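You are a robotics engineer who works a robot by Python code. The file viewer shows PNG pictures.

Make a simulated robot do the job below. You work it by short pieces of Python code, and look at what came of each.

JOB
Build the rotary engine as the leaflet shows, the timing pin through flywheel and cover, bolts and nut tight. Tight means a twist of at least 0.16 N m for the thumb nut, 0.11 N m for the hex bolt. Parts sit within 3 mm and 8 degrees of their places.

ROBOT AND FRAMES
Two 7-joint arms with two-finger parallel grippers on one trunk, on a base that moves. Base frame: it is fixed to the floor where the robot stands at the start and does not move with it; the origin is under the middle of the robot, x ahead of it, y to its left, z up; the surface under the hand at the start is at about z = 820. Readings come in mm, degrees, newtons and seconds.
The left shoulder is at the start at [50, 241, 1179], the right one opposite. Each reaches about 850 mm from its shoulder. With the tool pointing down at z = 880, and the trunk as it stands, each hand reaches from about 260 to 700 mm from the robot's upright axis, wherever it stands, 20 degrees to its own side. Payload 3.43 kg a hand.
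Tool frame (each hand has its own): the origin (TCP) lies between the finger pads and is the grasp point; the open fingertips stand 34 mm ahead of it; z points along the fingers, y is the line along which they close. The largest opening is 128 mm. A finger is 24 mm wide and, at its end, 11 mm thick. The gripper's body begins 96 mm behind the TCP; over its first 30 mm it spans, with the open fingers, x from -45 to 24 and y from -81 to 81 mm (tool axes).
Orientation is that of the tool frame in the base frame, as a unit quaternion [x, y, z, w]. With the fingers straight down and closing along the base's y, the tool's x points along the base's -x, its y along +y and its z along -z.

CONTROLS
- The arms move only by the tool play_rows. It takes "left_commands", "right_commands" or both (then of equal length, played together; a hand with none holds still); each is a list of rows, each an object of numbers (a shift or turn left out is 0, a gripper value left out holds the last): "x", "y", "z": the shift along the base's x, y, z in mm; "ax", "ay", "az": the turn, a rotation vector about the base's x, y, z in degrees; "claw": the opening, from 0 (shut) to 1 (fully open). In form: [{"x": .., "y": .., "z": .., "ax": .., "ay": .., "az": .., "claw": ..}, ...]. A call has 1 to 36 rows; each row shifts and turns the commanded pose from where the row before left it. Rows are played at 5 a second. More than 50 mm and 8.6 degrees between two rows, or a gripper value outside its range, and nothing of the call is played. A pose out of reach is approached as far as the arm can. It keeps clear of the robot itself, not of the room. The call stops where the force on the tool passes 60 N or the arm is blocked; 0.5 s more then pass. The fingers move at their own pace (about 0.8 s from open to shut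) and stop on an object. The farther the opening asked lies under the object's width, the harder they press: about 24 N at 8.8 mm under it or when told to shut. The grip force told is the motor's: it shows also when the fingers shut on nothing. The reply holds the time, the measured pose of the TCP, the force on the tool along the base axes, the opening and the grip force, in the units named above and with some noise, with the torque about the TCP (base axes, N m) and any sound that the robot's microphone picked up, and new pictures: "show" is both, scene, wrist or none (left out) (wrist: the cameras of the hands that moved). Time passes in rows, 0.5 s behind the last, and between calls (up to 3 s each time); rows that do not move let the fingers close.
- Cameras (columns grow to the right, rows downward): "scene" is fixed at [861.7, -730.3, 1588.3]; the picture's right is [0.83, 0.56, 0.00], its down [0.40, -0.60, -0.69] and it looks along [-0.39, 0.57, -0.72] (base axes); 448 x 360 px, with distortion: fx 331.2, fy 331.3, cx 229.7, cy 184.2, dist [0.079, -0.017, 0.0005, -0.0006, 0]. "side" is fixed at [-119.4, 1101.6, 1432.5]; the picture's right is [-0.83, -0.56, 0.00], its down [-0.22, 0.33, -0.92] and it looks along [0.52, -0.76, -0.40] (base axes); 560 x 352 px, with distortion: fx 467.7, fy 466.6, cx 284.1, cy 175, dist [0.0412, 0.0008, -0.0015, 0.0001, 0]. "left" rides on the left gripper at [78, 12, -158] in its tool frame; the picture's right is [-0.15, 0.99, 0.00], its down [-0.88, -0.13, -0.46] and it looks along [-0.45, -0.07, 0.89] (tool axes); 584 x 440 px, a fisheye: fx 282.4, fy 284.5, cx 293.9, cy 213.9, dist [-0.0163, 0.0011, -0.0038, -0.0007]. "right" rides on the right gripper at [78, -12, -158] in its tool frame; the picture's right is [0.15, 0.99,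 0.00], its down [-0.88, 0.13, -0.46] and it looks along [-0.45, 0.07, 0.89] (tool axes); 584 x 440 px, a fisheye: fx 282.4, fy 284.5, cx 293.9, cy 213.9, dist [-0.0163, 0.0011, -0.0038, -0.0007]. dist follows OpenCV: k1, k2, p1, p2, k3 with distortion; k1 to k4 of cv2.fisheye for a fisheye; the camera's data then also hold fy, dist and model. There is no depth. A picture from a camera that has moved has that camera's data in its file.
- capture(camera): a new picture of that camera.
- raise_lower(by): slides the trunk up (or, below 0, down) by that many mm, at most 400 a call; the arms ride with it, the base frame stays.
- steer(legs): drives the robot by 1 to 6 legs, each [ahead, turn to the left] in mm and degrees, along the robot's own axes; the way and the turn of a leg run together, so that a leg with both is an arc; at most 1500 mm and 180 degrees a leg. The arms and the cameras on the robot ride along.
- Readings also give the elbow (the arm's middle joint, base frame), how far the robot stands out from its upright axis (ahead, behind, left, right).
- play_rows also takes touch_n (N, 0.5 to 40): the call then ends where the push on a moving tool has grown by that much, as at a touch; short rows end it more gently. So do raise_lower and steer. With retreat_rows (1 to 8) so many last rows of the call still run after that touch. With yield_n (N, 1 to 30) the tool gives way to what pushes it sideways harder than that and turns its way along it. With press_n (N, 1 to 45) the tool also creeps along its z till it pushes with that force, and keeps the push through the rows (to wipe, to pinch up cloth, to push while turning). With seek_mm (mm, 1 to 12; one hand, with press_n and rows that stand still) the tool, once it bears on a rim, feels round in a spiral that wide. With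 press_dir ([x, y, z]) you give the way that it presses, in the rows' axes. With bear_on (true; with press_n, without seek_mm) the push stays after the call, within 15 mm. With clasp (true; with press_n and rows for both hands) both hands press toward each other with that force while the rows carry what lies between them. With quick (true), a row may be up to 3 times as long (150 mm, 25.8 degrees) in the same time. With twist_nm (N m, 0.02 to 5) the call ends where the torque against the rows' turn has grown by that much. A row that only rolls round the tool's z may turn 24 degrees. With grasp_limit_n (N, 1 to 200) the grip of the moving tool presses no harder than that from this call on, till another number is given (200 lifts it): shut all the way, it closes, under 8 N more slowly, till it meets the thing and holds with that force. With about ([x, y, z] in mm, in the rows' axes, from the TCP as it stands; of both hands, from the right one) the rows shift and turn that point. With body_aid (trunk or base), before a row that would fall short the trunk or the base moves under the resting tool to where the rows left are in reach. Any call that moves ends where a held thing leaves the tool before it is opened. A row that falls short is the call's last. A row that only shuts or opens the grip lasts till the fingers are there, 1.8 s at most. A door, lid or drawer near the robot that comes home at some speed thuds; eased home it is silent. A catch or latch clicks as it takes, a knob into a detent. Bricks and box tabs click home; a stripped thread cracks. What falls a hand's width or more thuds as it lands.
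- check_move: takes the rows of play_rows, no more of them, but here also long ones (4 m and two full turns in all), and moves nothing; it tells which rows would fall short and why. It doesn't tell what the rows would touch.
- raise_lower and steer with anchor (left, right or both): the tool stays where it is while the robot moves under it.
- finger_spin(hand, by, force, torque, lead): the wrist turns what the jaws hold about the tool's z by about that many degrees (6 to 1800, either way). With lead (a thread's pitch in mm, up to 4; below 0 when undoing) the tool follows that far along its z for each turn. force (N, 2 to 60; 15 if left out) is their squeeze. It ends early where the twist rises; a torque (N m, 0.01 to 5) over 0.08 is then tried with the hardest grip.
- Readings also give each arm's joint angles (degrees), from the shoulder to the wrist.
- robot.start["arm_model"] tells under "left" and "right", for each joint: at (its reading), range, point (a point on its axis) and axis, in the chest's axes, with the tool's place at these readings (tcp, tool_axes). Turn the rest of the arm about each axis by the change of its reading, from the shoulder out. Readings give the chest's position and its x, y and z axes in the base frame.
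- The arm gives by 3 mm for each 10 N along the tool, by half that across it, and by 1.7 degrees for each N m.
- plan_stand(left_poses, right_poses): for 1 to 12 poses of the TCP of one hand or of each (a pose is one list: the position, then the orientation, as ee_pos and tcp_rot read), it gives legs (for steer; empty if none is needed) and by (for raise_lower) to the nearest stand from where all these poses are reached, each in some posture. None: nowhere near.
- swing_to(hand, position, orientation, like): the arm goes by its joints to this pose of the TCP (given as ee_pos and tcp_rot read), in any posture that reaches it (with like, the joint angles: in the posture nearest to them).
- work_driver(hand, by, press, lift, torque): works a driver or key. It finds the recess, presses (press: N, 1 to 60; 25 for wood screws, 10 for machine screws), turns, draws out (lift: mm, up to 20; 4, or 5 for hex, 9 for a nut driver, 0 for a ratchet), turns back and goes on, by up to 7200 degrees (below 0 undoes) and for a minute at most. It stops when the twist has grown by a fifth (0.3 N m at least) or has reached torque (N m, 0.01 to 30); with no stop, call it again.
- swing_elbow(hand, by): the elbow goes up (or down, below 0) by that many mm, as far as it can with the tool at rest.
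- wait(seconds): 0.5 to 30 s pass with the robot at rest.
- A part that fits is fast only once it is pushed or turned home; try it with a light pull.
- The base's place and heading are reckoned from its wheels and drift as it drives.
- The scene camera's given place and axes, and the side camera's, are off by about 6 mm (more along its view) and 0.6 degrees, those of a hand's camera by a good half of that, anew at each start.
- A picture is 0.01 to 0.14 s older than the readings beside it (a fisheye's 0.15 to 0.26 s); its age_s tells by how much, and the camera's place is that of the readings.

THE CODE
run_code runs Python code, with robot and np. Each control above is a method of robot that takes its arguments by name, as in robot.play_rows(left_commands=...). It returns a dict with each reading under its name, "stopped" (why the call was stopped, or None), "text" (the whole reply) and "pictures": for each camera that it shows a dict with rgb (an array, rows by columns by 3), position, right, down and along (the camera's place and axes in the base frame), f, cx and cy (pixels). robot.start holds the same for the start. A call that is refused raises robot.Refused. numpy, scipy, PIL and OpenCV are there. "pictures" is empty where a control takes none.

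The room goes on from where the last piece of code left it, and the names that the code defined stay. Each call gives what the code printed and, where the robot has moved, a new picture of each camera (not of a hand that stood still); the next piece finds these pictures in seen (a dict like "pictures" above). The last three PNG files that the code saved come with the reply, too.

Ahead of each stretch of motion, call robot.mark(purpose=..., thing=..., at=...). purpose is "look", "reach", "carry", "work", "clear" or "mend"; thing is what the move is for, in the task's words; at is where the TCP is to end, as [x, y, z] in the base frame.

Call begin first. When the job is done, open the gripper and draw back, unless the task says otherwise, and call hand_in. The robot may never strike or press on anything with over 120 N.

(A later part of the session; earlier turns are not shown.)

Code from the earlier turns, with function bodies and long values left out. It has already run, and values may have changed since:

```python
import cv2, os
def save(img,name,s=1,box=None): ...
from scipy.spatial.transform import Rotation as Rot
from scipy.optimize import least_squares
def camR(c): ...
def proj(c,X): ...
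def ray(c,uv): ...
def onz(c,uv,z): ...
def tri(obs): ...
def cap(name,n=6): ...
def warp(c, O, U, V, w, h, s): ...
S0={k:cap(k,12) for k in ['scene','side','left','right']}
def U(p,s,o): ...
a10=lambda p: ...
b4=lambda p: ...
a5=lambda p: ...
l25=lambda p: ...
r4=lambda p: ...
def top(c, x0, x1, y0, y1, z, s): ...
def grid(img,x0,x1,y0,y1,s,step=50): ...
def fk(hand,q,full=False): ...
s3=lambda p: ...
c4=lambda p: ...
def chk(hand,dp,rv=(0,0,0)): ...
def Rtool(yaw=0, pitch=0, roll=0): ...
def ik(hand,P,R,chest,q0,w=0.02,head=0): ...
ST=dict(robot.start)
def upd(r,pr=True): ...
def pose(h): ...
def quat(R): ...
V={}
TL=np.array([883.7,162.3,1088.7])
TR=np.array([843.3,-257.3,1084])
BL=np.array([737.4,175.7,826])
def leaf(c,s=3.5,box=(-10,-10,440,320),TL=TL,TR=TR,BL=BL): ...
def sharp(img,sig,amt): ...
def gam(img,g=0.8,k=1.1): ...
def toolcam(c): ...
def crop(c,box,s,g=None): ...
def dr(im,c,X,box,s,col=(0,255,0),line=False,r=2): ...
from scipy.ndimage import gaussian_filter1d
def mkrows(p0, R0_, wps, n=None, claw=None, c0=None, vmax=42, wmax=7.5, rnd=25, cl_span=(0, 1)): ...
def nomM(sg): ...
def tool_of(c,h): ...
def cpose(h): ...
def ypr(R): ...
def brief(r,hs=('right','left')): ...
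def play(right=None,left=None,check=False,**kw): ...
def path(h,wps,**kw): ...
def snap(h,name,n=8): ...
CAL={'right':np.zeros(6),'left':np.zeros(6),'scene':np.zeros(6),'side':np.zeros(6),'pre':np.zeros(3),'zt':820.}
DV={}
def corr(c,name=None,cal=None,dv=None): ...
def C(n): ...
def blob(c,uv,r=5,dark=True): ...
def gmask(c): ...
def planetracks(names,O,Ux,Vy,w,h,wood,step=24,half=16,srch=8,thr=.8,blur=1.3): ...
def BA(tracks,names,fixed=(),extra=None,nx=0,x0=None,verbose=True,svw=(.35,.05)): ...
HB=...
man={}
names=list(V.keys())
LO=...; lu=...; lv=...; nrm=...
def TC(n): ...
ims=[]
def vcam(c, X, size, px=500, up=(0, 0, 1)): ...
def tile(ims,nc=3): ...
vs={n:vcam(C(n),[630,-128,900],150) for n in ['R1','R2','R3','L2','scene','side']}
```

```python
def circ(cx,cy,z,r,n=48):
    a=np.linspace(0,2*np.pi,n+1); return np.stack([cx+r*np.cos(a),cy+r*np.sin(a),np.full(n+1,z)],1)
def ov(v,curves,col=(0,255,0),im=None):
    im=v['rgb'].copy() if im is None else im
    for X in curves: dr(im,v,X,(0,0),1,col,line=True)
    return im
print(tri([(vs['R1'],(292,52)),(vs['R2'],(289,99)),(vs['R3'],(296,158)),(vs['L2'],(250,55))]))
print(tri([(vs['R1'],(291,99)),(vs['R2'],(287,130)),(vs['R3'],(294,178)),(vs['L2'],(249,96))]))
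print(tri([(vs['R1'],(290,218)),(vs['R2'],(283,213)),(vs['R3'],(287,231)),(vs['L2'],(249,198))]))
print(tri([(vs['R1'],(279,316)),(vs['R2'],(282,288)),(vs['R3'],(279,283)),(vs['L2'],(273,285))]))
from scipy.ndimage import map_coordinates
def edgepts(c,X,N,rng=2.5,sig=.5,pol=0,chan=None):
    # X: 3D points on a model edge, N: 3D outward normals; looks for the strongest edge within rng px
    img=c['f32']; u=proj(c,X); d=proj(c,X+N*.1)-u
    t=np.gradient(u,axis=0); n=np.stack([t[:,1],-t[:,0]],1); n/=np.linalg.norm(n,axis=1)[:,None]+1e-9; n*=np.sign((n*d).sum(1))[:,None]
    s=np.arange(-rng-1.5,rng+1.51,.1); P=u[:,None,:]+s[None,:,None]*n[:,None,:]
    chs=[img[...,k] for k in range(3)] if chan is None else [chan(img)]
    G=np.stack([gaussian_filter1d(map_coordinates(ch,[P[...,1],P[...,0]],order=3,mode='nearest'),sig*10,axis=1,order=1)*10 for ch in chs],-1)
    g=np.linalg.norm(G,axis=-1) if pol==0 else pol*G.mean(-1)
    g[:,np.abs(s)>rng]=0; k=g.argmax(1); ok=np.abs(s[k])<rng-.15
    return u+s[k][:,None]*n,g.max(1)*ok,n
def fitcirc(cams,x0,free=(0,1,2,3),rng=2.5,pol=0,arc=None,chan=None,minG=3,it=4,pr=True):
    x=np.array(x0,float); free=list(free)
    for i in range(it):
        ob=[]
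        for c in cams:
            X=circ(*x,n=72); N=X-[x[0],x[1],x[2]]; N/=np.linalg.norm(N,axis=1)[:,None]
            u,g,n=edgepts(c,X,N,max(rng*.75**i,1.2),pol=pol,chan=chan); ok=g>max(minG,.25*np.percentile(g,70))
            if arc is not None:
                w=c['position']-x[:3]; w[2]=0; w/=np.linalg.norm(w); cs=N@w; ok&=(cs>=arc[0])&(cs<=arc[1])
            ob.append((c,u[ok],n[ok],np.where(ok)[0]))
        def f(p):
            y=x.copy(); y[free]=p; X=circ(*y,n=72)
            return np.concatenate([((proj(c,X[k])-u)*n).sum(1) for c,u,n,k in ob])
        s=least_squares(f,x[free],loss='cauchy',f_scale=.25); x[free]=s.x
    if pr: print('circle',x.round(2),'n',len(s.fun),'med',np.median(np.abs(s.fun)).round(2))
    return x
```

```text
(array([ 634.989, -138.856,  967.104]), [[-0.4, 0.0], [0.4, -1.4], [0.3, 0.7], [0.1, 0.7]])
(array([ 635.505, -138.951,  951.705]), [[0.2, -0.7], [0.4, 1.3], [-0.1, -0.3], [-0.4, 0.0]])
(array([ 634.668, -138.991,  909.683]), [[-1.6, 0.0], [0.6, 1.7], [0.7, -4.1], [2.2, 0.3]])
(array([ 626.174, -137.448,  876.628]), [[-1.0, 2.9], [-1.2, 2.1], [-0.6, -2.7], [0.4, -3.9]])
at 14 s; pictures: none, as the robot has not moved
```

```python
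cs=[C(n) for n in ['R1','R3','L2']]
lobe=fitcirc(cs,[626.2,-137.4,876.6,18],rng=1.8,arc=(-.3,1))
lobe2=fitcirc([C('R3')],lobe,free=(0,1,3),rng=1.5)
ax=(635.1,-138.9)
cur=[circ(*lobe),circ(*ax,967,4),circ(*ax,951.7,8),circ(*ax,909.7,9),circ(*ax,876.6,9),circ(lobe[0],lobe[1],lobe[2]-32,lobe[3])]
save(tile([ov(v,cur) for v in vs.values()]),'b.png')
d=lobe[:2]-ax; print(np.hypot(*d),np.degrees(np.arctan2(-d[1],-d[0])))
def topv(c,cx,cy,z,size,px=500,yaw=0):
    u=np.array([np.cos(np.radians(yaw)),np.sin(np.radians(yaw)),0]); r=np.array([u[1],-u[0],0]); s=px/size
    O=np.array([cx,cy,z])+(u-r)*(px-1)/2/s
    return warp(c,O,r,-u,px/s+1e-9,px/s+1e-9,s)
save(tile([topv(C(n),*ax,951.7,40,yaw=-9.2) for n in ['R1','R2','R3']]+[topv(C(n),*ax,876.6,70,yaw=-9.2) for n in ['R1','L2','R3']]),'a.png')
```

```text
circle [ 624.48 -137.87  880.76   17.99] n 115 med 0.19
circle [ 625.48 -137.44  880.76   18.22] n 59 med 0.27
10.666337348857645 -5.528351212247906
at 14 s; pictures: b.png, a.png
```

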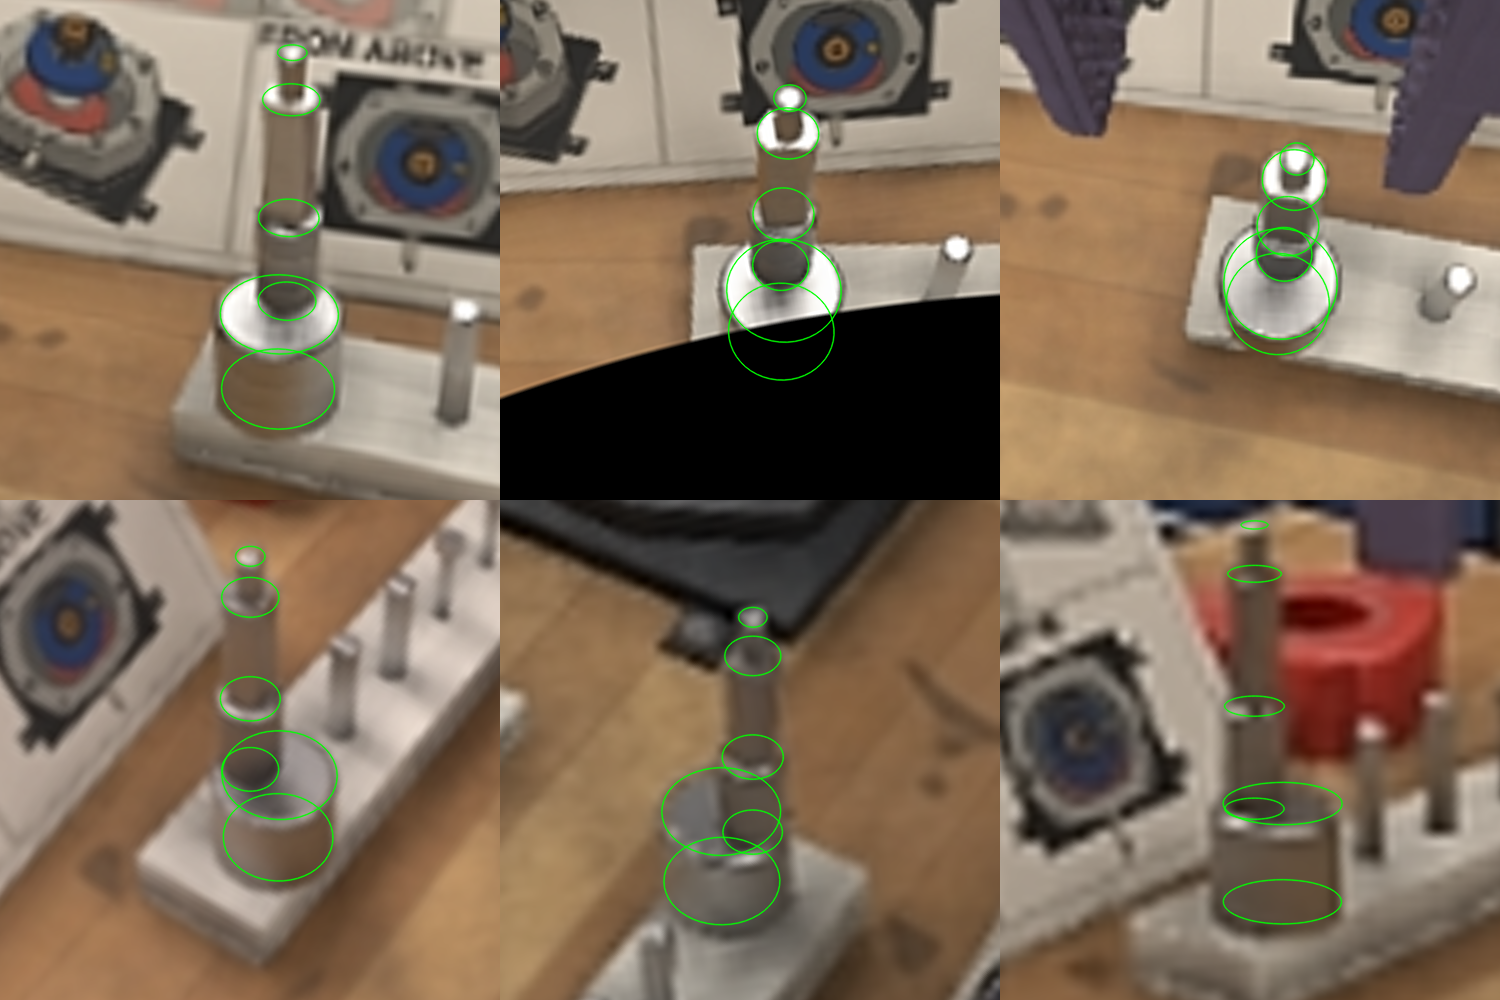

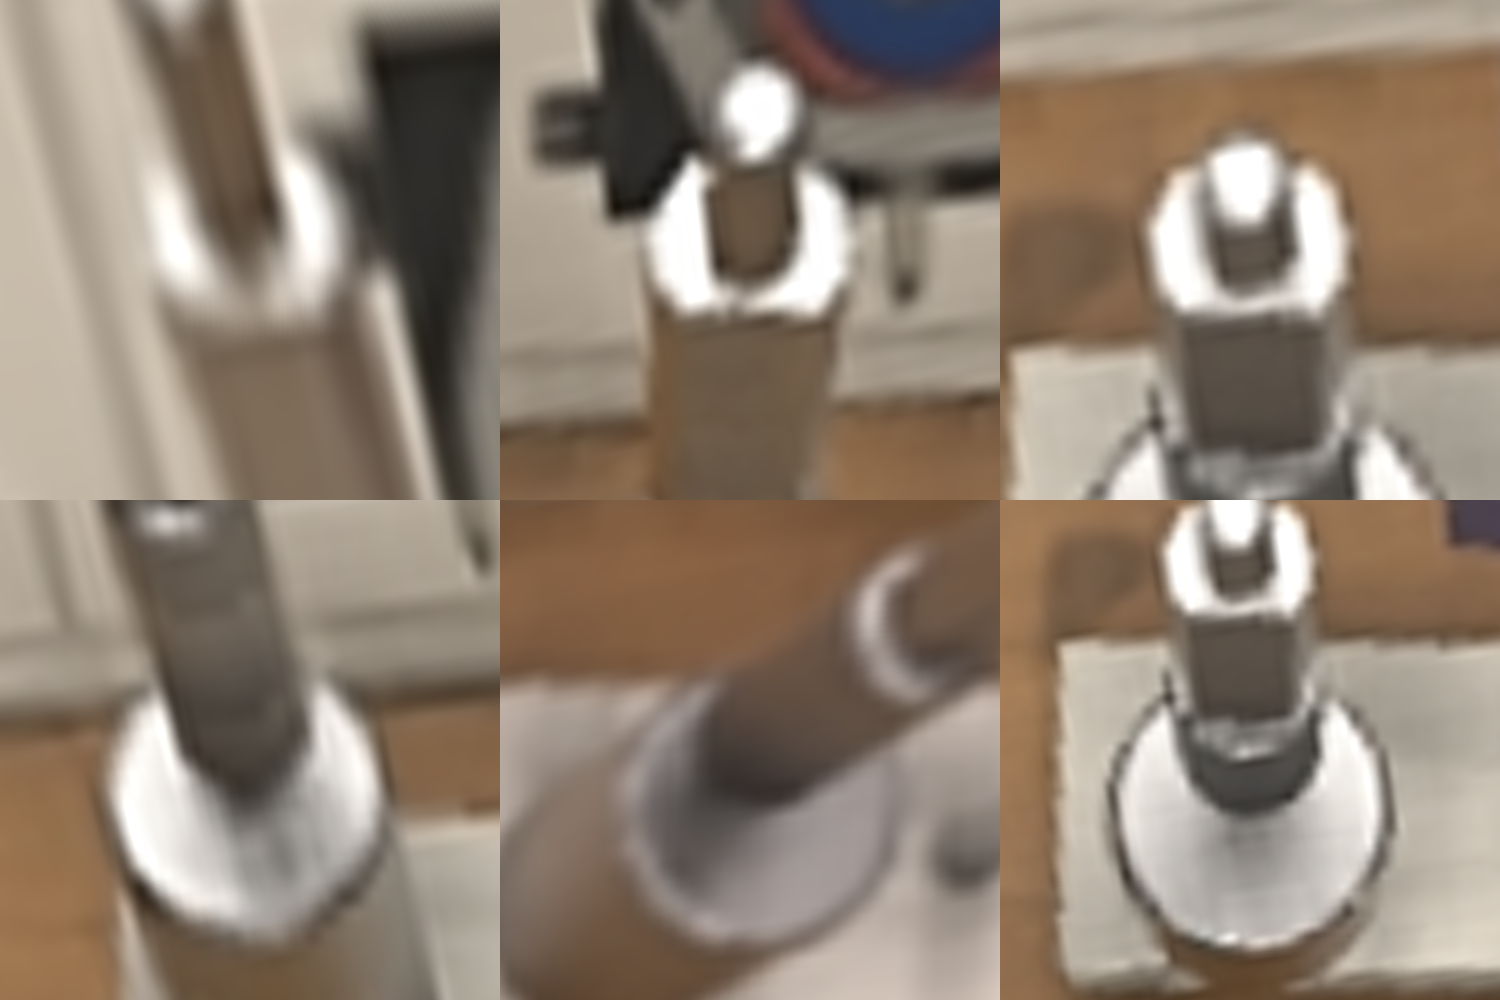

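```python
YAW=-9.2
robot.mark(purpose='reach',thing='eccentric shaft',at=[635.1,-138.9,948])
r=play(right=path('right',[([635.1,-138.9,995],Rtool(YAW)),([635.1,-138.9,948],None)],n=8,claw=32,rnd=15))
c=snap('right','R4'); 
box=(215,105,375,245); im=crop(c,box,7); c=C('R4')
for X in cur[:5]: dr(im,c,X,box,7,line=True)
save(im,'a.png')
```

```text
t=16.0 stopped=None
 right p=[ 635.2 -137.8  948. ] ypr=[-9.17 -0.31 -0.27] F=[0.0, 0.7, 0.9] T=[-0.05, 0.01, -0.02] w=32.0 gf=0.0 q=[  98   53 -100  108  -86   86 -104]
 right joints allow a turn about the tool's z of: [270.0, -60.0]
at 16 s; pictures: scene, right, side, a.png
```

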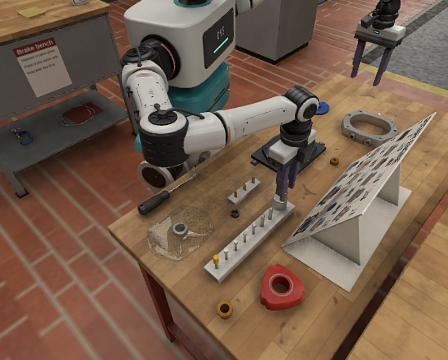

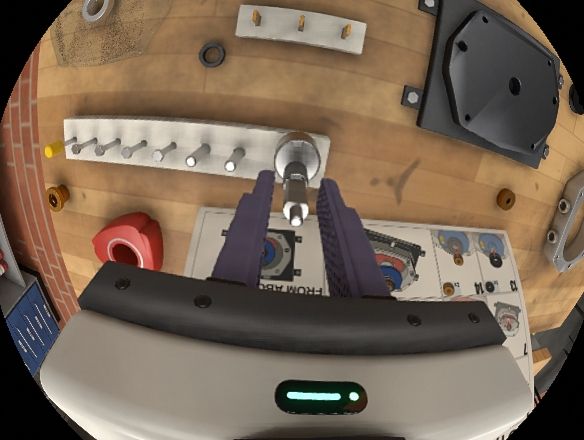

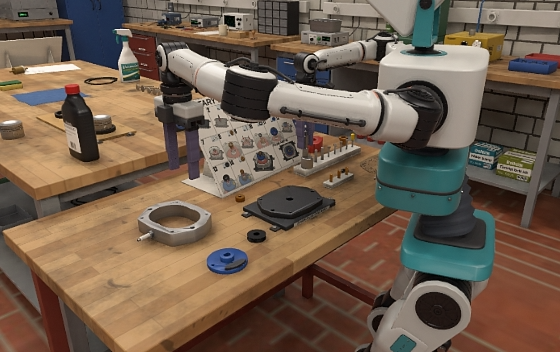

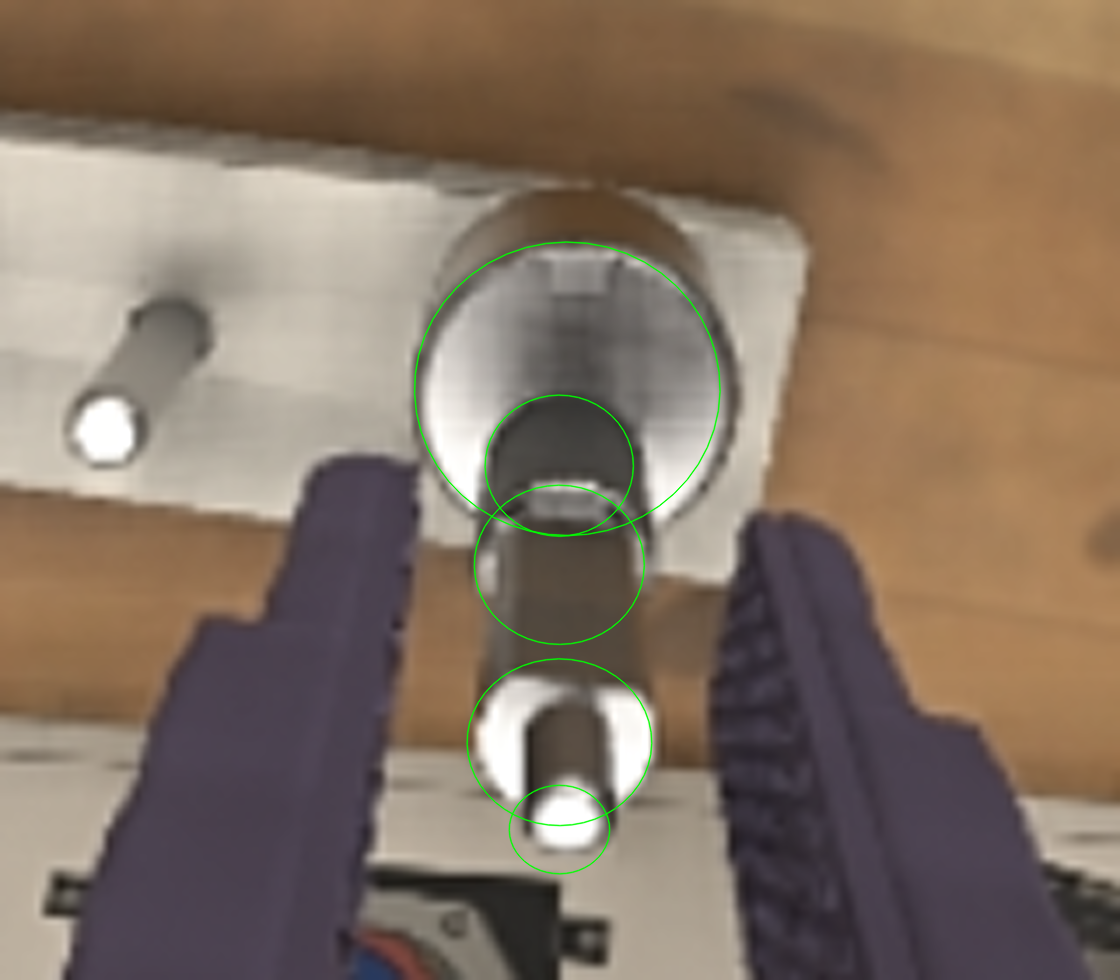

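```python
def planeimg(c,raw,O,Ux,Vy,w,h,wood,blur):
    d=dict(c); d['rgb']=c['f32']; im=warp(d,O,Ux,Vy,w,h,1); g=np.log(np.maximum(im.mean(2),1)+5)
    d['rgb']=gmask(raw).astype(np.float32); m=warp(d,O,Ux,Vy,w,h,1)>.99
    if wood:
        r_,g_,b_=im[...,0]+1,im[...,1]+1,im[...,2]+1
        m&=(r_/g_>1.12)&(r_/g_<1.6)&(g_/b_>1.2)&(g_/b_<2.0)&(r_>70)
    return (cv2.GaussianBlur(g,(0,0),blur)-cv2.GaussianBlur(g,(0,0),5)).astype(np.float32),m.astype(np.uint8)
def planes(): return [([900,620,CAL['zt']],[0,-1,0],[-1,0,0],1120,620,True,1.3),(LO,lu,lv,420,305,False,1.6)]
REF={}
def addref(n):
    half=13; REF[n]=[]
    for pl in planes():
        I,m=planeimg(C(n),V[n],*pl); REF[n].append((I,cv2.erode(m,np.ones((2*half+7,2*half+7),np.uint8)),C(n)['position']))
def locate(n,extra_obs=(),pr=True,step=16):
    half=13; srch=4; c=corr(V[n]); Xs=[];Us=[]
    for ip,pl in enumerate(planes()):
        O,Ux,Vy=[np.array(a,float) for a in pl[:3]]; I,m=planeimg(c,V[n],*pl); m=cv2.erode(m,np.ones((2*half+7,2*half+7),np.uint8))
        for j in range(half+srch,pl[4]-half-srch-1,step):
            for i in range(half+srch,pl[3]-half-srch-1,step):
                if not m[j,i]: continue
                X=O+Ux*i+Vy*j
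                if np.linalg.norm(X-c['position'])>520: continue
                ok=[k for k in REF if k!=n and REF[k][ip][1][j,i]]
                if not ok: continue
                ref=min(ok,key=lambda k:np.linalg.norm(REF[k][ip][2]-X)); T=REF[ref][ip][0][j-half:j+half+1,i-half:i+half+1]
                r=cv2.matchTemplate(I[j-half-srch:j+half+srch+1,i-half-srch:i+half+srch+1],T,cv2.TM_CCOEFF_NORMED); b,a=np.unravel_index(r.argmax(),r.shape)
                if r.max()<.8 or min(a,b)<1 or max(a,b)>2*srch-1: continue
                q=r[b-1:b+2,a-1:a+2]; gq=np.array([q[1,2]-q[1,0],q[2,1]-q[0,1]])/2; hxy=(q[2,2]-q[2,0]-q[0,2]+q[0,0])/4
                Hs=np.array([[q[1,2]-2*q[1,1]+q[1,0],hxy],[hxy,q[2,1]-2*q[1,1]+q[0,1]]]); ev=np.linalg.eigvalsh(-Hs)
                if ev[0]<.15*ev[1]: continue
                dd=-np.linalg.solve(Hs,gq)
                if np.abs(dd).max()>1: continue
                Xs.append(X); Us.append(proj(c,X+Ux*(a+dd[0]-srch)+Vy*(b+dd[1]-srch)))
    for X,u in extra_obs:
        for k in range(4): Xs.append(X); Us.append(u)
    Xs=np.array(Xs).reshape(-1,3); Us=np.array(Us).reshape(-1,2)
    def f(d):
        e=((proj(corr(V[n],dv=d),Xs)-Us)/.25).ravel() if len(Xs) else np.zeros(0)
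        return np.r_[np.sign(e)*np.sqrt(np.log1p(e*e)),d[:3]/.6,d[3:]/.1]
    s=least_squares(f,np.zeros(6)+1e-3); DV[n]=s.x
    p,R=TP(n)
    if pr: print(n,'pts',len(Xs),'med',np.median(np.linalg.norm(proj(C(n),Xs)-Us,axis=1)).round(2) if len(Xs) else 0,'dv',s.x.round(2),'TCP',p.round(2),'ypr',ypr(R).round(2))
    return Xs,Us
def TP(n):
    # true tool pose of a view
    c=V[n]; d=DV.get(n,np.zeros(6)); Rd=Rot.from_rotvec(np.radians(d[3:])).as_matrix(); cp=corr(c)['position']
    return cp+d[:3]+Rd@(c['tcp']-cp),Rd@c['Rt']
for n in ['R0','R1','R2','R3','L0','L2','L3']: addref(n)
_=locate('R4'); addref('R4')
def look(h,n,k=8,ref=False):
    snap(h,n,k); V[n]['loc']=locate(n)
    if ref: addref(n)
    return C(n)
c=C('R4'); u4=lambda p:U(p,7,(215,105))
print(tri([(vs['R1'],(292,52)),(vs['R2'],(289,99)),(vs['R3'],(296,158)),(vs['L2'],(250,55)),(c,u4((566,817)))]))
print(tri([(vs['R1'],(291,99)),(vs['R2'],(287,130)),(vs['R3'],(294,178)),(vs['L2'],(249,96)),(c,u4((567,735)))]))
```

```text
R4 pts 102 med 0.18 dv [-0.66 -0.66  3.39 -0.01  0.07 -0.05] TCP [ 634.32 -138.49  951.32] ypr [-9.22 -0.38 -0.29]
(array([ 634.997, -138.913,  967.056]), [[-0.2, 0.2], [0.6, -1.3], [0.5, 0.7], [0.2, 0.7], [0.3, 0.1]])
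(array([ 635.411, -138.946,  951.704]), [[0.1, -0.6], [0.4, 1.6], [-0.1, 0.1], [-0.1, 0.1], [-0.0, 0.5]])
at 16 s; pictures: none, as the robot has not moved
```

```python
r=robot.capture(camera='right'); print(r['text'],r['pictures']['right']['age_s'],r['pictures']['right']['position'],V['R4']['position'])
REF.pop('R4')
c=look('right','R4b'); c=look('left','L3b'); print(V['L3']['position'],V['L3b']['position'],DV['L3'])
c=look('right','R4c')
```

```text
taken 0.239 [ 557.5 -136.1 1106.9] [ 557.5 -136.1 1106.9]
R4b pts 102 med 0.17 dv [-0.61 -0.64  3.38 -0.01  0.07 -0.05] TCP [ 634.34 -138.48  951.31] ypr [-9.22 -0.39 -0.29]
L3b pts 172 med 0.11 dv [-0.23 -0.2  -0.09  0.1  -0.15  0.08] TCP [ 650.13  385.31 1030.79] ypr [79.8   0.23 -0.31]
[ 624.4  310.7 1188.8] [ 624.3  310.5 1188.9] [ 0.154 -0.137 -0.042 -0.061  0.003 -0.016]
R4c pts 103 med 0.17 dv [-0.64 -0.65  3.37 -0.01  0.07 -0.05] TCP [ 634.33 -138.48  951.3 ] ypr [-9.22 -0.38 -0.29]
at 16 s; pictures: none, as the robot has not moved
```

```python
r=upd(robot.wait(seconds=0.5),False); brief(r)
c=look('right','R4d'); c=look('left','L3d')
```

```text
t=16.5 stopped=None
 right p=[ 635.2 -137.6  948.5] ypr=[-9.14 -0.29 -0.23] F=[0.3, 0.1, -0.1] T=[0.03, 0.04, -0.01] w=32.0 gf=0.0 q=[  98   53 -100  108  -86   86 -104]
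 left p=[ 650.1  385.1 1030.7] ypr=[79.71  0.11 -0.19] F=[-0.3, 0.0, 0.1] T=[-0.02, 0.01, 0.0] w=70.1 gf=0.1 q=[ 106   39 -100   75  -78   93  -76]
R4d pts 139 med 0.15 dv [-0.52  0.34 -0.27 -0.07  0.07 -0.08] TCP [ 634.53 -137.55  948.1 ] ypr [-9.22 -0.35 -0.31]
L3d pts 181 med 0.11 dv [-0.35 -0.02 -0.04  0.08 -0.16  0.09] TCP [ 650.04  385.35 1030.83] ypr [79.81  0.22 -0.33]
at 17 s; pictures: scene, side
```

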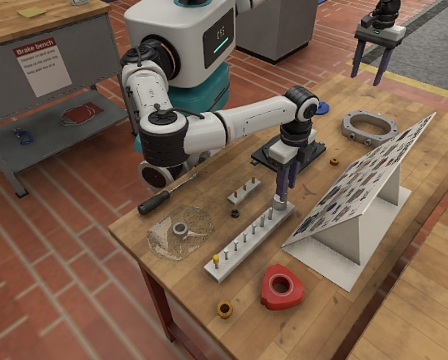

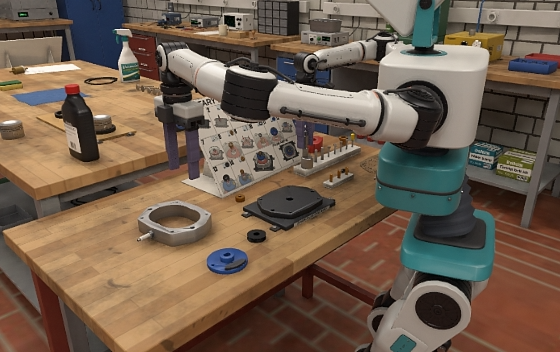

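```python
for n in ['R4b','R4c','L3b','L3']: V.pop(n,None); REF.pop(n,None); DV.pop(n,None)
for n in ['R1','R2','L2','R3','R4']: V[n]['loose']=True
def fedges(w,sg,p):
    a1,b1,a2,a3,a4=p; L=lambda a,b,n:np.linspace(a,b,n)
    return [(L([-8,sg*(w+a1),34+b1],[8,sg*(w+a1),34+b1],8),[0,-sg,.3]),(L([-12+a2,sg*(w+a1),-40],[-12+a2,sg*(w+a1),26],14),[-1,-sg,0]),
            (L([12+a3,sg*(w+3.5),34+b1],[12+a3,sg*(w+7.5),34+b1],4),[1,0,0]),(L([12+a3,sg*(w+11+a4),12],[12+a3,sg*(w+11+a4),27],6),[0.3,sg,0])]
FP=np.array([.5,-.5,0,-1,0.])
def fingerobs(ns):
    out=[]
    for n in ns:
        c=TC(n)
        for sg in(-1,1):
            if sg*c['position'][1]>c['grip']/2-3: continue
            for k,(X,N) in enumerate(fedges(c['grip']/2,sg,FP)):
                u,g,nn=edgepts(c,X,np.tile(N,(len(X),1)).astype(float),3.0,.6,pol=1); ok=g>12
                if ok.sum(): out.append((n,sg,k,np.where(ok)[0],u[ok],nn[ok]))
    return out
def fres(cal,p):
    cc={n:toolcam(corr(V[n],cal=cal)) for n in set(o[0] for o in FO)}
    e=np.concatenate([((proj(cc[n],fedges(V[n]['grip']/2,sg,p)[k][0][i])-u)*nn).sum(1) for n,sg,k,i,u,nn in FO])/.5
    return np.r_[np.sign(e)*np.sqrt(np.log1p(e*e)),(p-[0,0,0,0,0])/[1,1,.6,.8,1]]
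import inspect,re
def BA(tracks,names,extra=None,nx=0,x0=None,verbose=True):
    hv=[n for n in names if 'hand' in V[n]]; nt=len(tracks)
    per={n:([k for k,t in enumerate(tracks) for m,u in t['obs'] if m==n],np.array([u for t in tracks for m,u in t['obs'] if m==n]).reshape(-1,2)) for n in names}
    tb=np.array([t.get('table',False) for t in tracks]); ng=28+6*len(hv)+nx
    g=np.r_[CAL['right'],CAL['left'],CAL['scene'],CAL['side'],CAL['pre'],CAL['zt'],np.concatenate([DV.get(n,np.zeros(6)) for n in hv]),x0 if nx else []]
    X=np.array([t['X'] for t in tracks],float)
    sg=np.r_[[3,3,3,.4,.4,.4]*2,[10,10,10,.7,.7,.7]*2,8,8,.6,1e3,np.concatenate([[2.]*3+[.5]*3 if V[n].get('loose') else [.35]*3+[.06]*3 for n in hv])]; mu=np.zeros(len(sg)); mu[27]=820
    def unpack(g): return {'right':g[:6],'left':g[6:12],'scene':g[12:18],'side':g[18:24],'pre':g[24:27],'zt':g[27]},{n:g[28+6*i:34+6*i] for i,n in enumerate(hv)}
    idx=np.concatenate([np.repeat(per[n][0],2) for n in names]+[np.where(tb)[0]]).astype(int); nobs=len(idx)-tb.sum()
    def res(g,X,ex=None):
        cal,dv=unpack(g)
        r=[((proj(corr(V[n],cal=cal,dv=dv.get(n)),X[per[n][0]])-per[n][1])/.3).ravel() for n in names if len(per[n][0])]
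        r.append((X[tb,2]-cal['zt'])/.15); r.append((g[:len(sg)]-mu)/sg)
        if extra: r.append(extra(cal,g[len(sg):]) if ex is None else ex)
        return np.concatenate(r)
    for it in range(8):
        ex=extra(unpack(g)[0],g[len(sg):]) if extra else None
        r=res(g,X,ex); Jg=np.stack([(res(g+np.eye(ng)[k]*1e-3,X,ex if 12<=k<len(sg) else None)-r)/1e-3 for k in range(ng)],1)
        Jx=np.stack([((res(g,X+np.eye(3)[k]*1e-3,ex)-r)/1e-3)[:len(idx)] for k in range(3)],1)
        w=np.ones(len(r)); sc_=max(1.5,12/2**it); w[:nobs]=1/(1+(r[:nobs]/sc_)**2)
        A=Jg.T@(w[:,None]*Jg); b=Jg.T@(w*r); D=np.zeros((nt,3,3))+np.eye(3)*1e-6; Bm=np.zeros((nt,3,ng)); bx=np.zeros((nt,3)); m=len(idx)
        np.add.at(D,idx,w[:m,None,None]*Jx[:,:,None]*Jx[:,None,:]); np.add.at(Bm,idx,w[:m,None,None]*Jx[:,:,None]*Jg[:m,None,:]); np.add.at(bx,idx,(w[:m]*r[:m])[:,None]*Jx)
        Di=np.linalg.inv(D); DB=Di@Bm; S=A-Bm.reshape(-1,ng).T@DB.reshape(-1,ng); dg=-np.linalg.solve(S,b-np.einsum('tki,tk->i',DB,bx))
        X=X-np.einsum('tij,tj->ti',Di,bx)-DB@dg; g=g+dg
    cal,dv=unpack(g); CAL.update(cal); DV.update(dv); sd_=np.sqrt(np.diag(np.linalg.inv(S)))
    for t,x in zip(tracks,X): t['X']=x
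    if verbose:
        for i,k in enumerate(['right','left','scene','side']): print(k,CAL[k].round(2),'+-',sd_[6*i:6*i+6].round(2))
        print('pre',CAL['pre'].round(2),'zt',round(CAL['zt'],2),'+-',sd_[27].round(2))
        for n in names:
            if len(per[n][0]): print(n,len(per[n][0]),'med err',np.median(np.linalg.norm(proj(C(n),X[per[n][0]])-per[n][1],axis=1)).round(2),DV.get(n,np.zeros(0)).round(2))
    return g[len(sg):]
def addholes(n,keys=None):
    c=C(n)
    for k,t in man.items():
        if keys is not None and k not in keys: continue
        u=proj(c,t['X']); d=np.linalg.norm(t['X']-c['position']); rad={'c':10,'d':5,'b':3.3}[k[0]]*c['f']/d+2
        if 8<u[0]<576 and 8<u[1]<250 and gmask(V[n])[int(u[1]),int(u[0])]:
            b=blob(V[n],u,rad)
            if np.linalg.norm(b-u)<1.5: t['obs']=[o for o in t['obs'] if o[0]!=n]+[(n,b)]
def recal(names,fnames):
    global FO,FP,LO,lu,lv
    tt=planetracks(names,[900,620,CAL['zt']],[0,-1,0],[-1,0,0],1120,620,True,step=16,srch=4,thr=.78)
    tl=planetracks([n for n in names if n not in('scene','R0','L0')],LO,lu,lv,420,305,False,step=18,half=13,srch=4,thr=.82,blur=1.6)
    FO=fingerobs(fnames)
    for t in man.values(): t['obs']=[o for o in t['obs'] if o[0] in names]
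    FP=BA(list(man.values())+tt+tl,names,fres,5,FP); print('finger',FP.round(2),np.median(np.abs(fres(CAL,FP)))*.5)
    XL=np.array([t['X'] for t in tl]); keep=np.ones(len(XL),bool)
    for i in range(4):
        m=XL[keep].mean(0); nrm=np.linalg.svd(XL[keep]-m,full_matrices=False)[2][2]; d=(XL-m)@nrm; keep=np.abs(d)<2.5*np.std(d[keep])
    LO=LO-nrm*((LO-m)@nrm); lu=lu-nrm*(lu@nrm); lu/=np.linalg.norm(lu); lv=lv-nrm*(lv@nrm); lv-=lu*(lv@lu); lv/=np.linalg.norm(lv)
    REF.clear()
    for n in names:
        if 'hand' in V[n]: addref(n)
    for k,t in man.items(): print(k,t['X'].round(2))
addholes('R4d'); addholes('R4')
NAMES=['scene','side','R0','L0','R1','R2','L2','R3','R4d','L3d']; FN=['R0','R1','R2','R4d','L0','L2','L3d']
recal(NAMES,FN); recal(NAMES,FN)
```

```text
right [-0.72 -1.72  2.62 -0.11 -0.27 -0.17] +- [0.41 0.18 0.89 0.04 0.07 0.05]
left [ 0.11  1.05  0.03 -0.12  0.39  0.04] +- [0.42 0.18 0.89 0.04 0.06 0.05]
scene [ -1.28   1.87 -10.9   -0.24   0.6   -0.11] +- [1.16 0.86 1.15 0.02 0.04 0.05]
side [ 0.26 -1.25 -2.42 -0.17 -0.06 -0.15] +- [1.3  1.29 1.1  0.02 0.02 0.05]
pre [-0.3   0.23  0.2 ] zt 819.46 +- 0.98
scene 326 med err 0.07 []
side 500 med err 0.07 []
R0 128 med err 0.06 [ 0.07  0.05  0.14  0.03 -0.03  0.06]
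L0 258 med err 0.08 [-0.09 -0.03  0.26  0.04 -0.03 -0.07]
R1 258 med err 0.06 [ 0.48 -0.74 -0.31 -0.08 -0.09 -0.09]
R2 315 med err 0.04 [-0.75 -0.06  0.38 -0.02 -0.09  0.09]
L2 292 med err 0.07 [ 0.07  0.94  0.35  0.02  0.07 -0.01]
R3 205 med err 0.07 [ 0.75 -0.35 -0.91  0.06  0.05  0.03]
R4d 132 med err 0.08 [-0.07  0.11 -0.6  -0.    0.05 -0.05]
L3d 128 med err 0.08 [ 0.07 -0.13  0.23 -0.05 -0.04  0.07]
finger [ 0.68 -0.7   0.77 -0.08 -0.44] 0.4016264080711634
c [533.53 106.87 848.45]
dR [506.01  27.99 848.29]
dL [532.87 190.16 849.13]
bNR [467.52  59.01 848.67]
bNL [486.25 173.66 848.95]
bFR [580.04  39.93 848.65]
bFL [599.33 154.51 848.4 ]
right [-0.74 -1.7   2.99 -0.11 -0.27 -0.18] +- [0.41 0.18 0.89 0.04 0.07 0.05]
left [ 0.09  1.08  0.25 -0.12  0.39  0.05] +- [0.42 0.18 0.89 0.04 0.06 0.05]
scene [ -1.23   1.82 -11.19  -0.24   0.6   -0.11] +- [1.15 0.86 1.15 0.02 0.04 0.05]
side [ 0.12 -1.04 -2.59 -0.17 -0.06 -0.15] +- [1.3  1.29 1.1  0.02 0.02 0.05]
pre [-0.34  0.18  0.21] zt 819.11 +- 0.97
scene 331 med err 0.07 []
side 503 med err 0.07 []
R0 131 med err 0.06 [ 0.07  0.05  0.17  0.03 -0.04  0.05]
L0 257 med err 0.08 [-0.07 -0.03  0.22  0.04 -0.03 -0.06]
R1 258 med err 0.07 [ 0.28 -0.67 -0.35 -0.07 -0.09 -0.09]
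R2 315 med err 0.04 [-0.95 -0.05  0.37 -0.01 -0.09  0.09]
L2 290 med err 0.07 [0.1  0.92 0.32 0.02 0.08 0.  ]
R3 201 med err 0.07 [ 0.79 -0.39 -0.86  0.06  0.06  0.04]
R4d 131 med err 0.09 [-0.08  0.1  -0.55 -0.    0.05 -0.05]
L3d 127 med err 0.08 [ 0.08 -0.12  0.2  -0.04 -0.05  0.07]
finger [ 0.69 -0.61  0.73 -0.04 -0.49] 0.3635620649005488
c [533.54 106.9  848.1 ]
dR [506.02  28.   847.95]
dL [532.88 190.21 848.78]
bNR [467.53  59.03 848.33]
bNL [486.25 173.71 848.59]
bFR [580.07  39.94 848.3 ]
bFL [599.36 154.55 848.04]
at 17 s; pictures: none, as the robot has not moved
```

```python
c=C('R4d')
sh=fitcirc([c,C('R2'),C('R3'),C('R1')],[635.2,-138.9,950.5,8],rng=1.5,arc=(-1,.6),pol=-1)
p,R=TP('R4d'); print(p,ypr(R))
def rel(h,n,wps,**kw):
    # rows from the true pose of view n (hand has not moved since)
    p,R=TP(n); return mkrows(p,R,wps,c0=ST[h+'_grip_width'],**kw)
def rest(h=None,s=.5):
    r=upd(robot.wait(seconds=s),False); brief(r,[h] if h else ('right','left')); return r
box=(215,105,375,245); im=crop(c,box,7); dr(im,c,circ(*sh),box,7,line=True); dr(im,c,circ(sh[0],sh[1],sh[2]+15.5,4),box,7,line=True); save(im,'a.png')
```

```text
circle [ 634.78 -138.88  950.95    7.73] n 164 med 0.1
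[ 635.039 -137.569  947.853] [-9.191 -0.336 -0.237]
at 17 s; pictures: a.png
```

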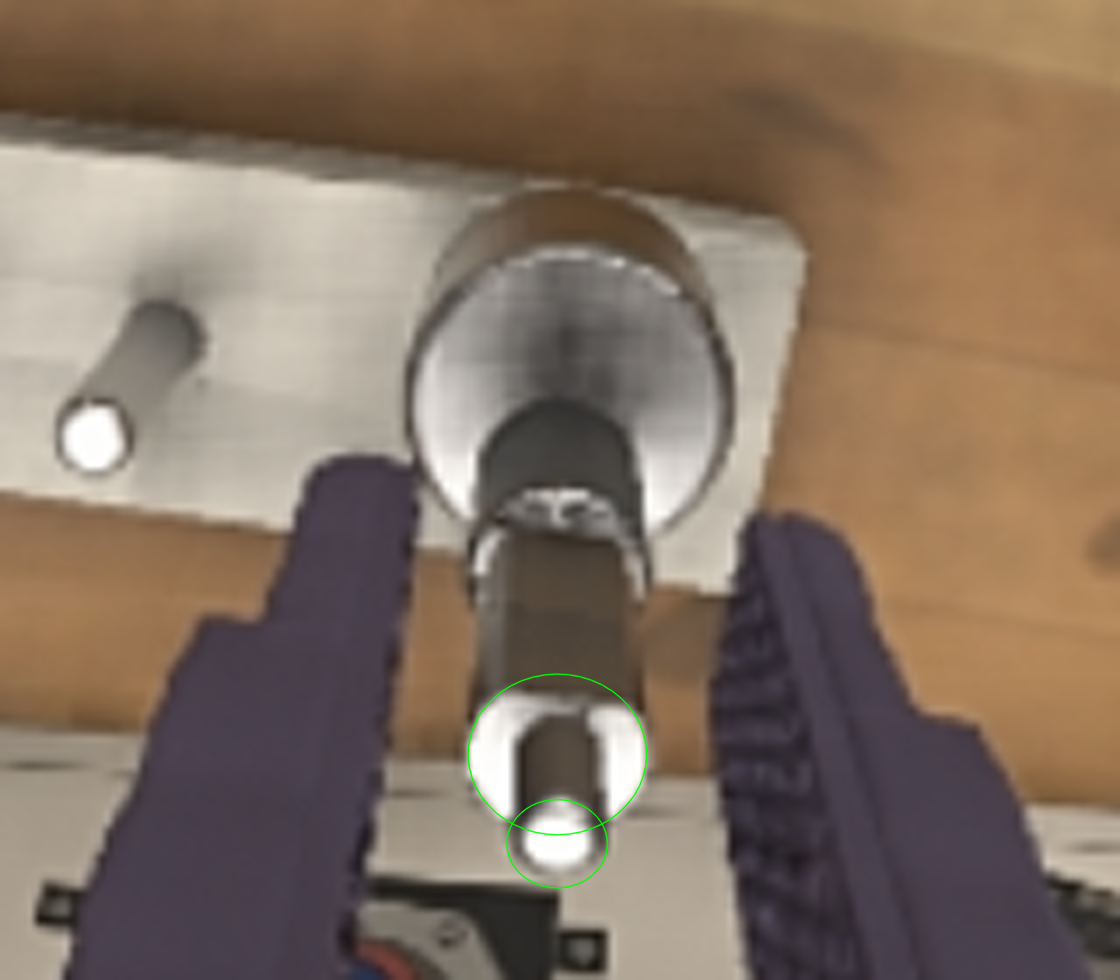

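```python
robot.mark(purpose='reach',thing='eccentric shaft',at=[634.8,-138.9,948])
rows=rel('right','R4d',[([634.8,-138.9,948],Rtool(YAW))],n=1)+[{'claw':0.},{'x':0.},{'x':0.}]
r=play(right=rows)
c=look('right','R5')
box=(215,105,375,245); im=crop(c,box,7); dr(im,c,circ(*sh),box,7,line=True); dr(im,c,circ(sh[0],sh[1],sh[2]+15.5,4),box,7,line=True); save(im,'a.png')
```

```text
Traceback (most recent call last):
  File "code25", line 3, in <module>
    rows=rel('right','R4d',[([634.8,-138.9,948],Rtool(YAW))],n=1)+[{'claw':0.},{'x':0.},{'x':0.}]
         ~~~^^^^^^^^^^^^^^^^^^^^^^^^^^^^^^^^^^^^^^^^^^^^^^^^^^^^^
TypeError: rel() got multiple values for argument 'n'
at 17 s; pictures: none, as the robot has not moved
```

```python
def rel(h,view,wps,**kw):
    p,R=TP(view); return mkrows(p,R,wps,c0=ST[h+'_grip_width'],**kw)
Z=[{'x':0.}]
rows=rel('right','R4d',[([634.8,-138.9,948],Rtool(YAW))],n=1)+[{'claw':0.}]+Z*2
r=play(right=rows)
c=look('right','R5')
box=(215,105,375,245); im=crop(c,box,7); dr(im,c,circ(*sh),box,7,line=True); dr(im,c,circ(sh[0],sh[1],sh[2]+15.5,4),box,7,line=True); save(im,'a.png')
```

```text
t=17.8 stopped=None
 right p=[ 636.3 -138.4  947.9] ypr=[-9.19  0.12  0.04] F=[-0.2, -0.9, 0.8] T=[0.01, -0.02, 0.01] w=15.5 gf=23.9 q=[  98   53 -100  109  -86   85 -104]
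 right joints allow a turn about the tool's z of: [270.0, -60.0]
R5 pts 150 med 0.15 dv [-0.73 -0.56  0.39  0.07  0.05  0.  ] TCP [ 635.43 -138.77  948.2 ] ypr [-9.19  0.06  0.11]
at 18 s; pictures: scene, right, side, a.png
```

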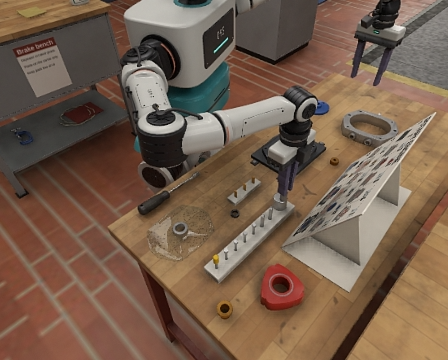

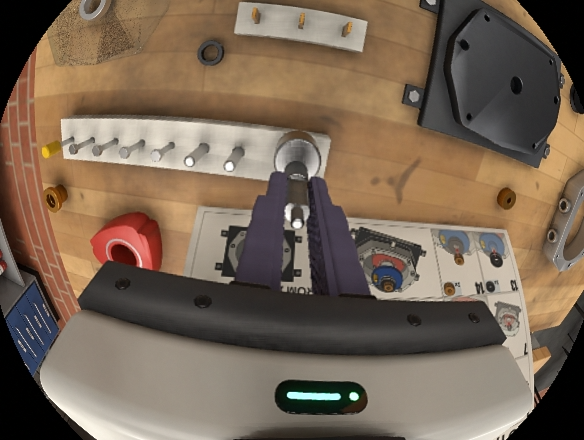

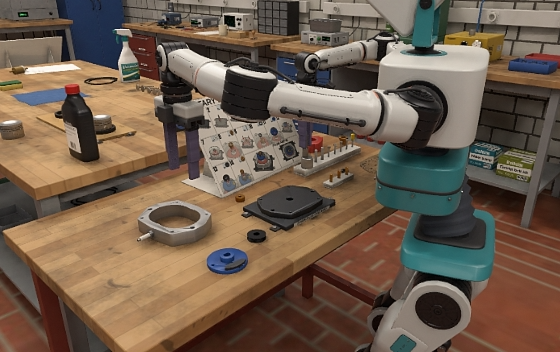

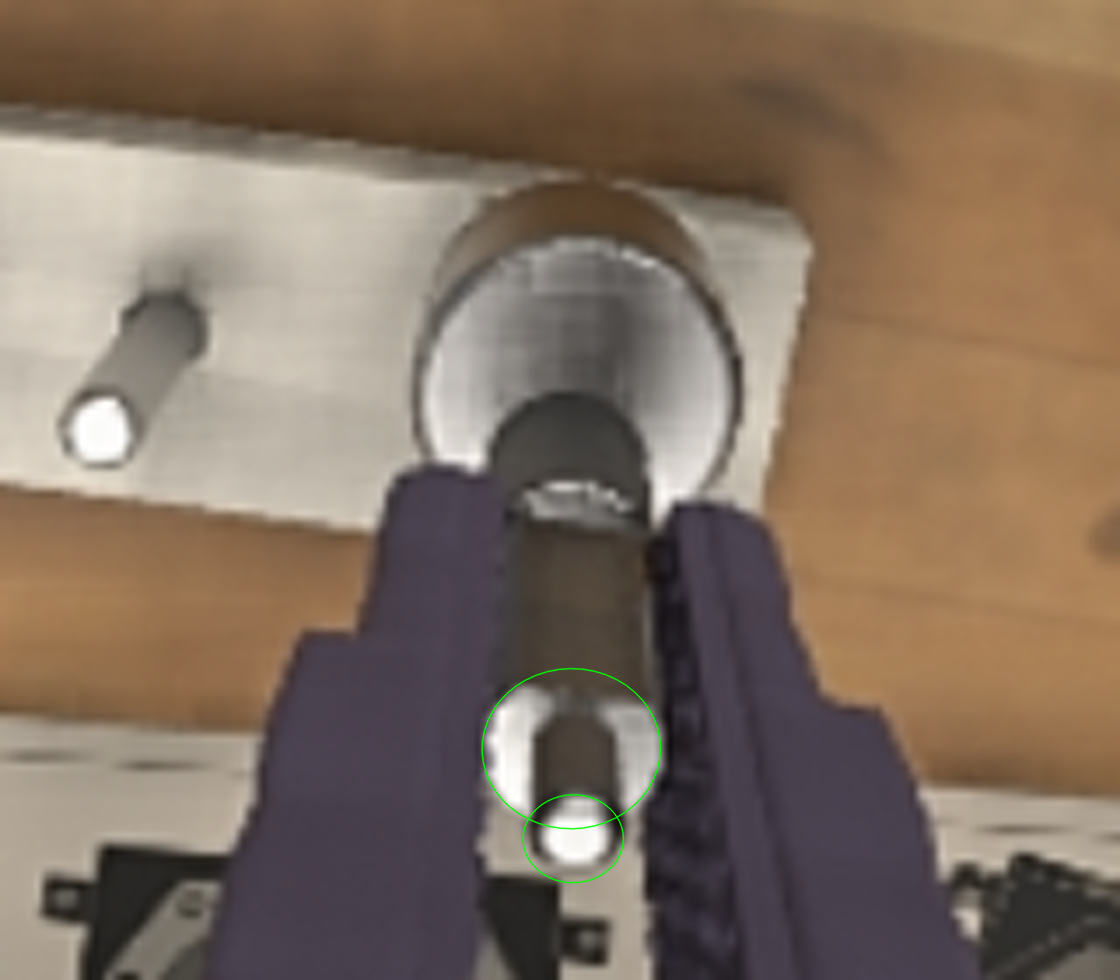

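```python
EC=man['c']['X'].copy()
robot.mark(purpose='carry',thing='eccentric shaft',at=[534.1,107,990])
p,R=TP('R5')
rows=mkrows(p,R,[(p+[0,0,36],None)],n=5)
rows+=mkrows(p+[0,0,36],R,[(p+[0,0,62],None),([534.1,107,1005],None),([534.1,107,990],None)],n=11,rnd=20)
r=play(right=rows+Z*2,check=True)
c=look('right','R6',ref=True)
save(tile([vcam(C('R6'),[533,107,880],150)['rgb'],vcam(corr(cap('side')),[533,107,900],150)['rgb'],vcam(corr(cap('scene')),[533,107,900],150)['rgb']]),'a.png')
```

```text
t=21.5 stopped=None
 right p=[534.7 106.6 989.7] ypr=[-9.17  0.14  0.06] F=[0.3, 0.5, -5.5] T=[-0.03, -0.04, 0.0] w=15.5 gf=24.2 q=[103  11 -95  99 -78  85 -73]
 right joints allow a turn about the tool's z of: [280.0, -100.0]
R6 pts 180 med 0.15 dv [ 0.77  1.23  0.4   0.05  0.   -0.  ] TCP [535.51 107.99 990.1 ] ypr [-9.18  0.13  0.1 ]
at 22 s; pictures: scene, right, side, a.png
```

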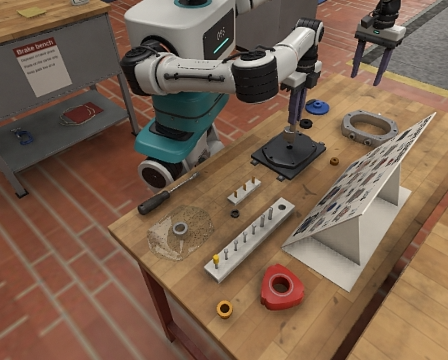

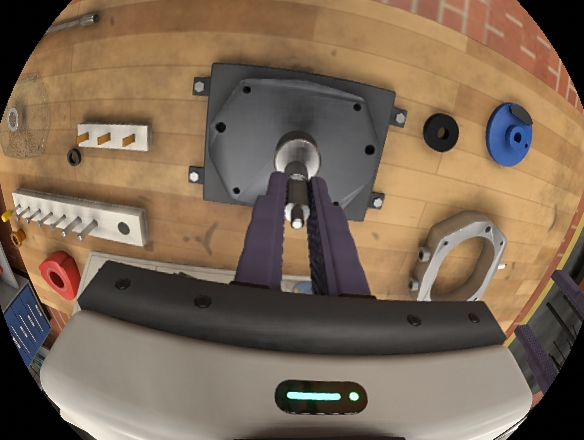

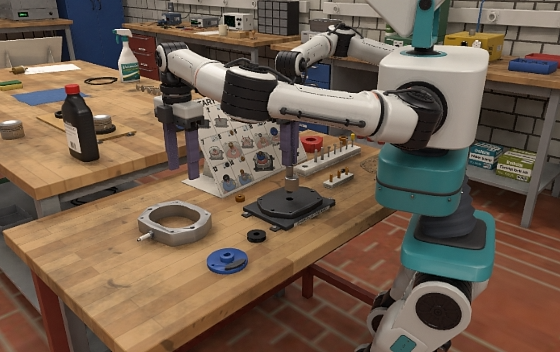

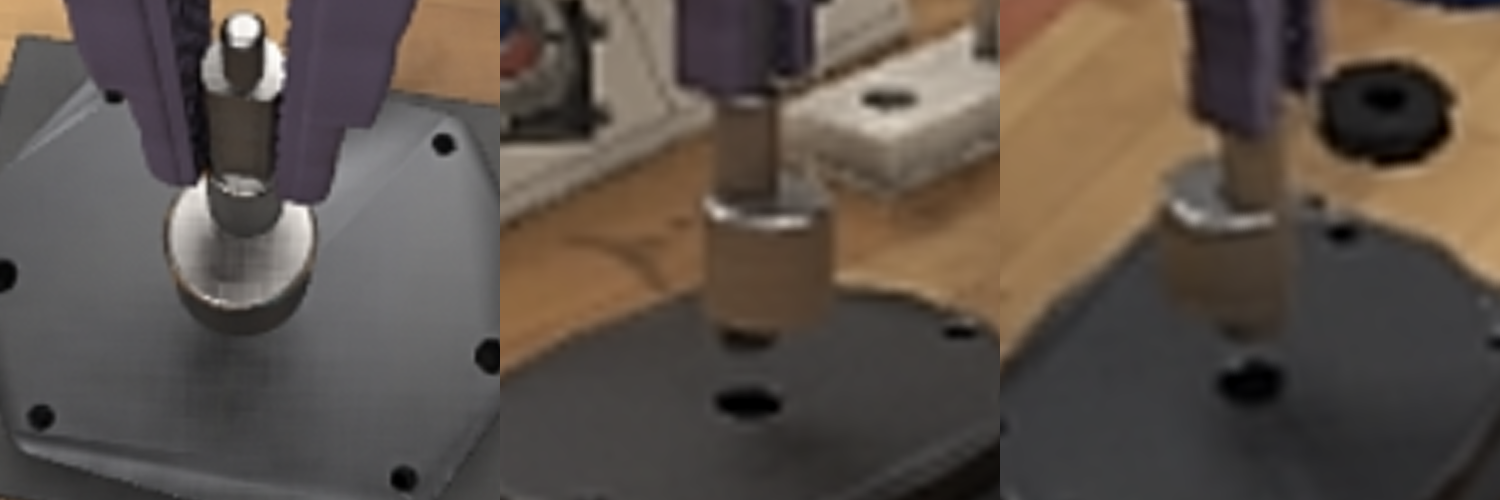

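```python
def down(d,step=4): 
    n=int(np.ceil(abs(d)/step)); return [{'z':-d/n} for i in range(n)]
robot.mark(purpose='carry',thing='eccentric shaft',at=[534.1,106.9,953])
rows=rel('right','R6',[([534.1,106.9,980],Rtool(YAW))],n=3)+down(32,3)
r=play(right=rows,touch_n=9)
r=rest('right')
c=look('right','R7')
save(tile([vcam(C('R7'),[533,107,880],150)['rgb'],vcam(corr(cap('side')),[533,107,880],150)['rgb'],vcam(corr(cap('scene')),[533,107,880],150)['rgb']]),'a.png')
```

```text
t=24.9 stopped=stopped in row 14 (right hand): the force on the tool changed by as much as was asked; the commanded pose now lies on the row's line, as far along as the tool got
 right p=[533.1 104.7 954.4] ypr=[-9.2   0.39  0.25] F=[2.2, 1.4, -4.9] T=[0.13, -0.24, 0.0] w=15.5 gf=24.6 q=[100  11 -98 101 -82  82 -71]
 right joints allow a turn about the tool's z of: [270.0, -100.0] | stopped in row 14 (right hand): the force on the tool changed by as much as was asked; the commanded pose now lies on the row's line, as far along as the tool got
t=25.4 stopped=None
 right p=[533.2 104.7 954.4] ypr=[-9.2   0.37  0.24] F=[2.0, 1.7, -5.4] T=[0.14, -0.21, 0.0] w=15.5 gf=23.4 q=[100  11 -98 101 -82  82 -71]
R7 pts 155 med 0.13 dv [0.27 0.74 0.4  0.15 0.01 0.03] TCP [533.41 105.89 954.75] ypr [-9.17  0.34  0.39]
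at 25 s; pictures: scene, right, side, a.png
```

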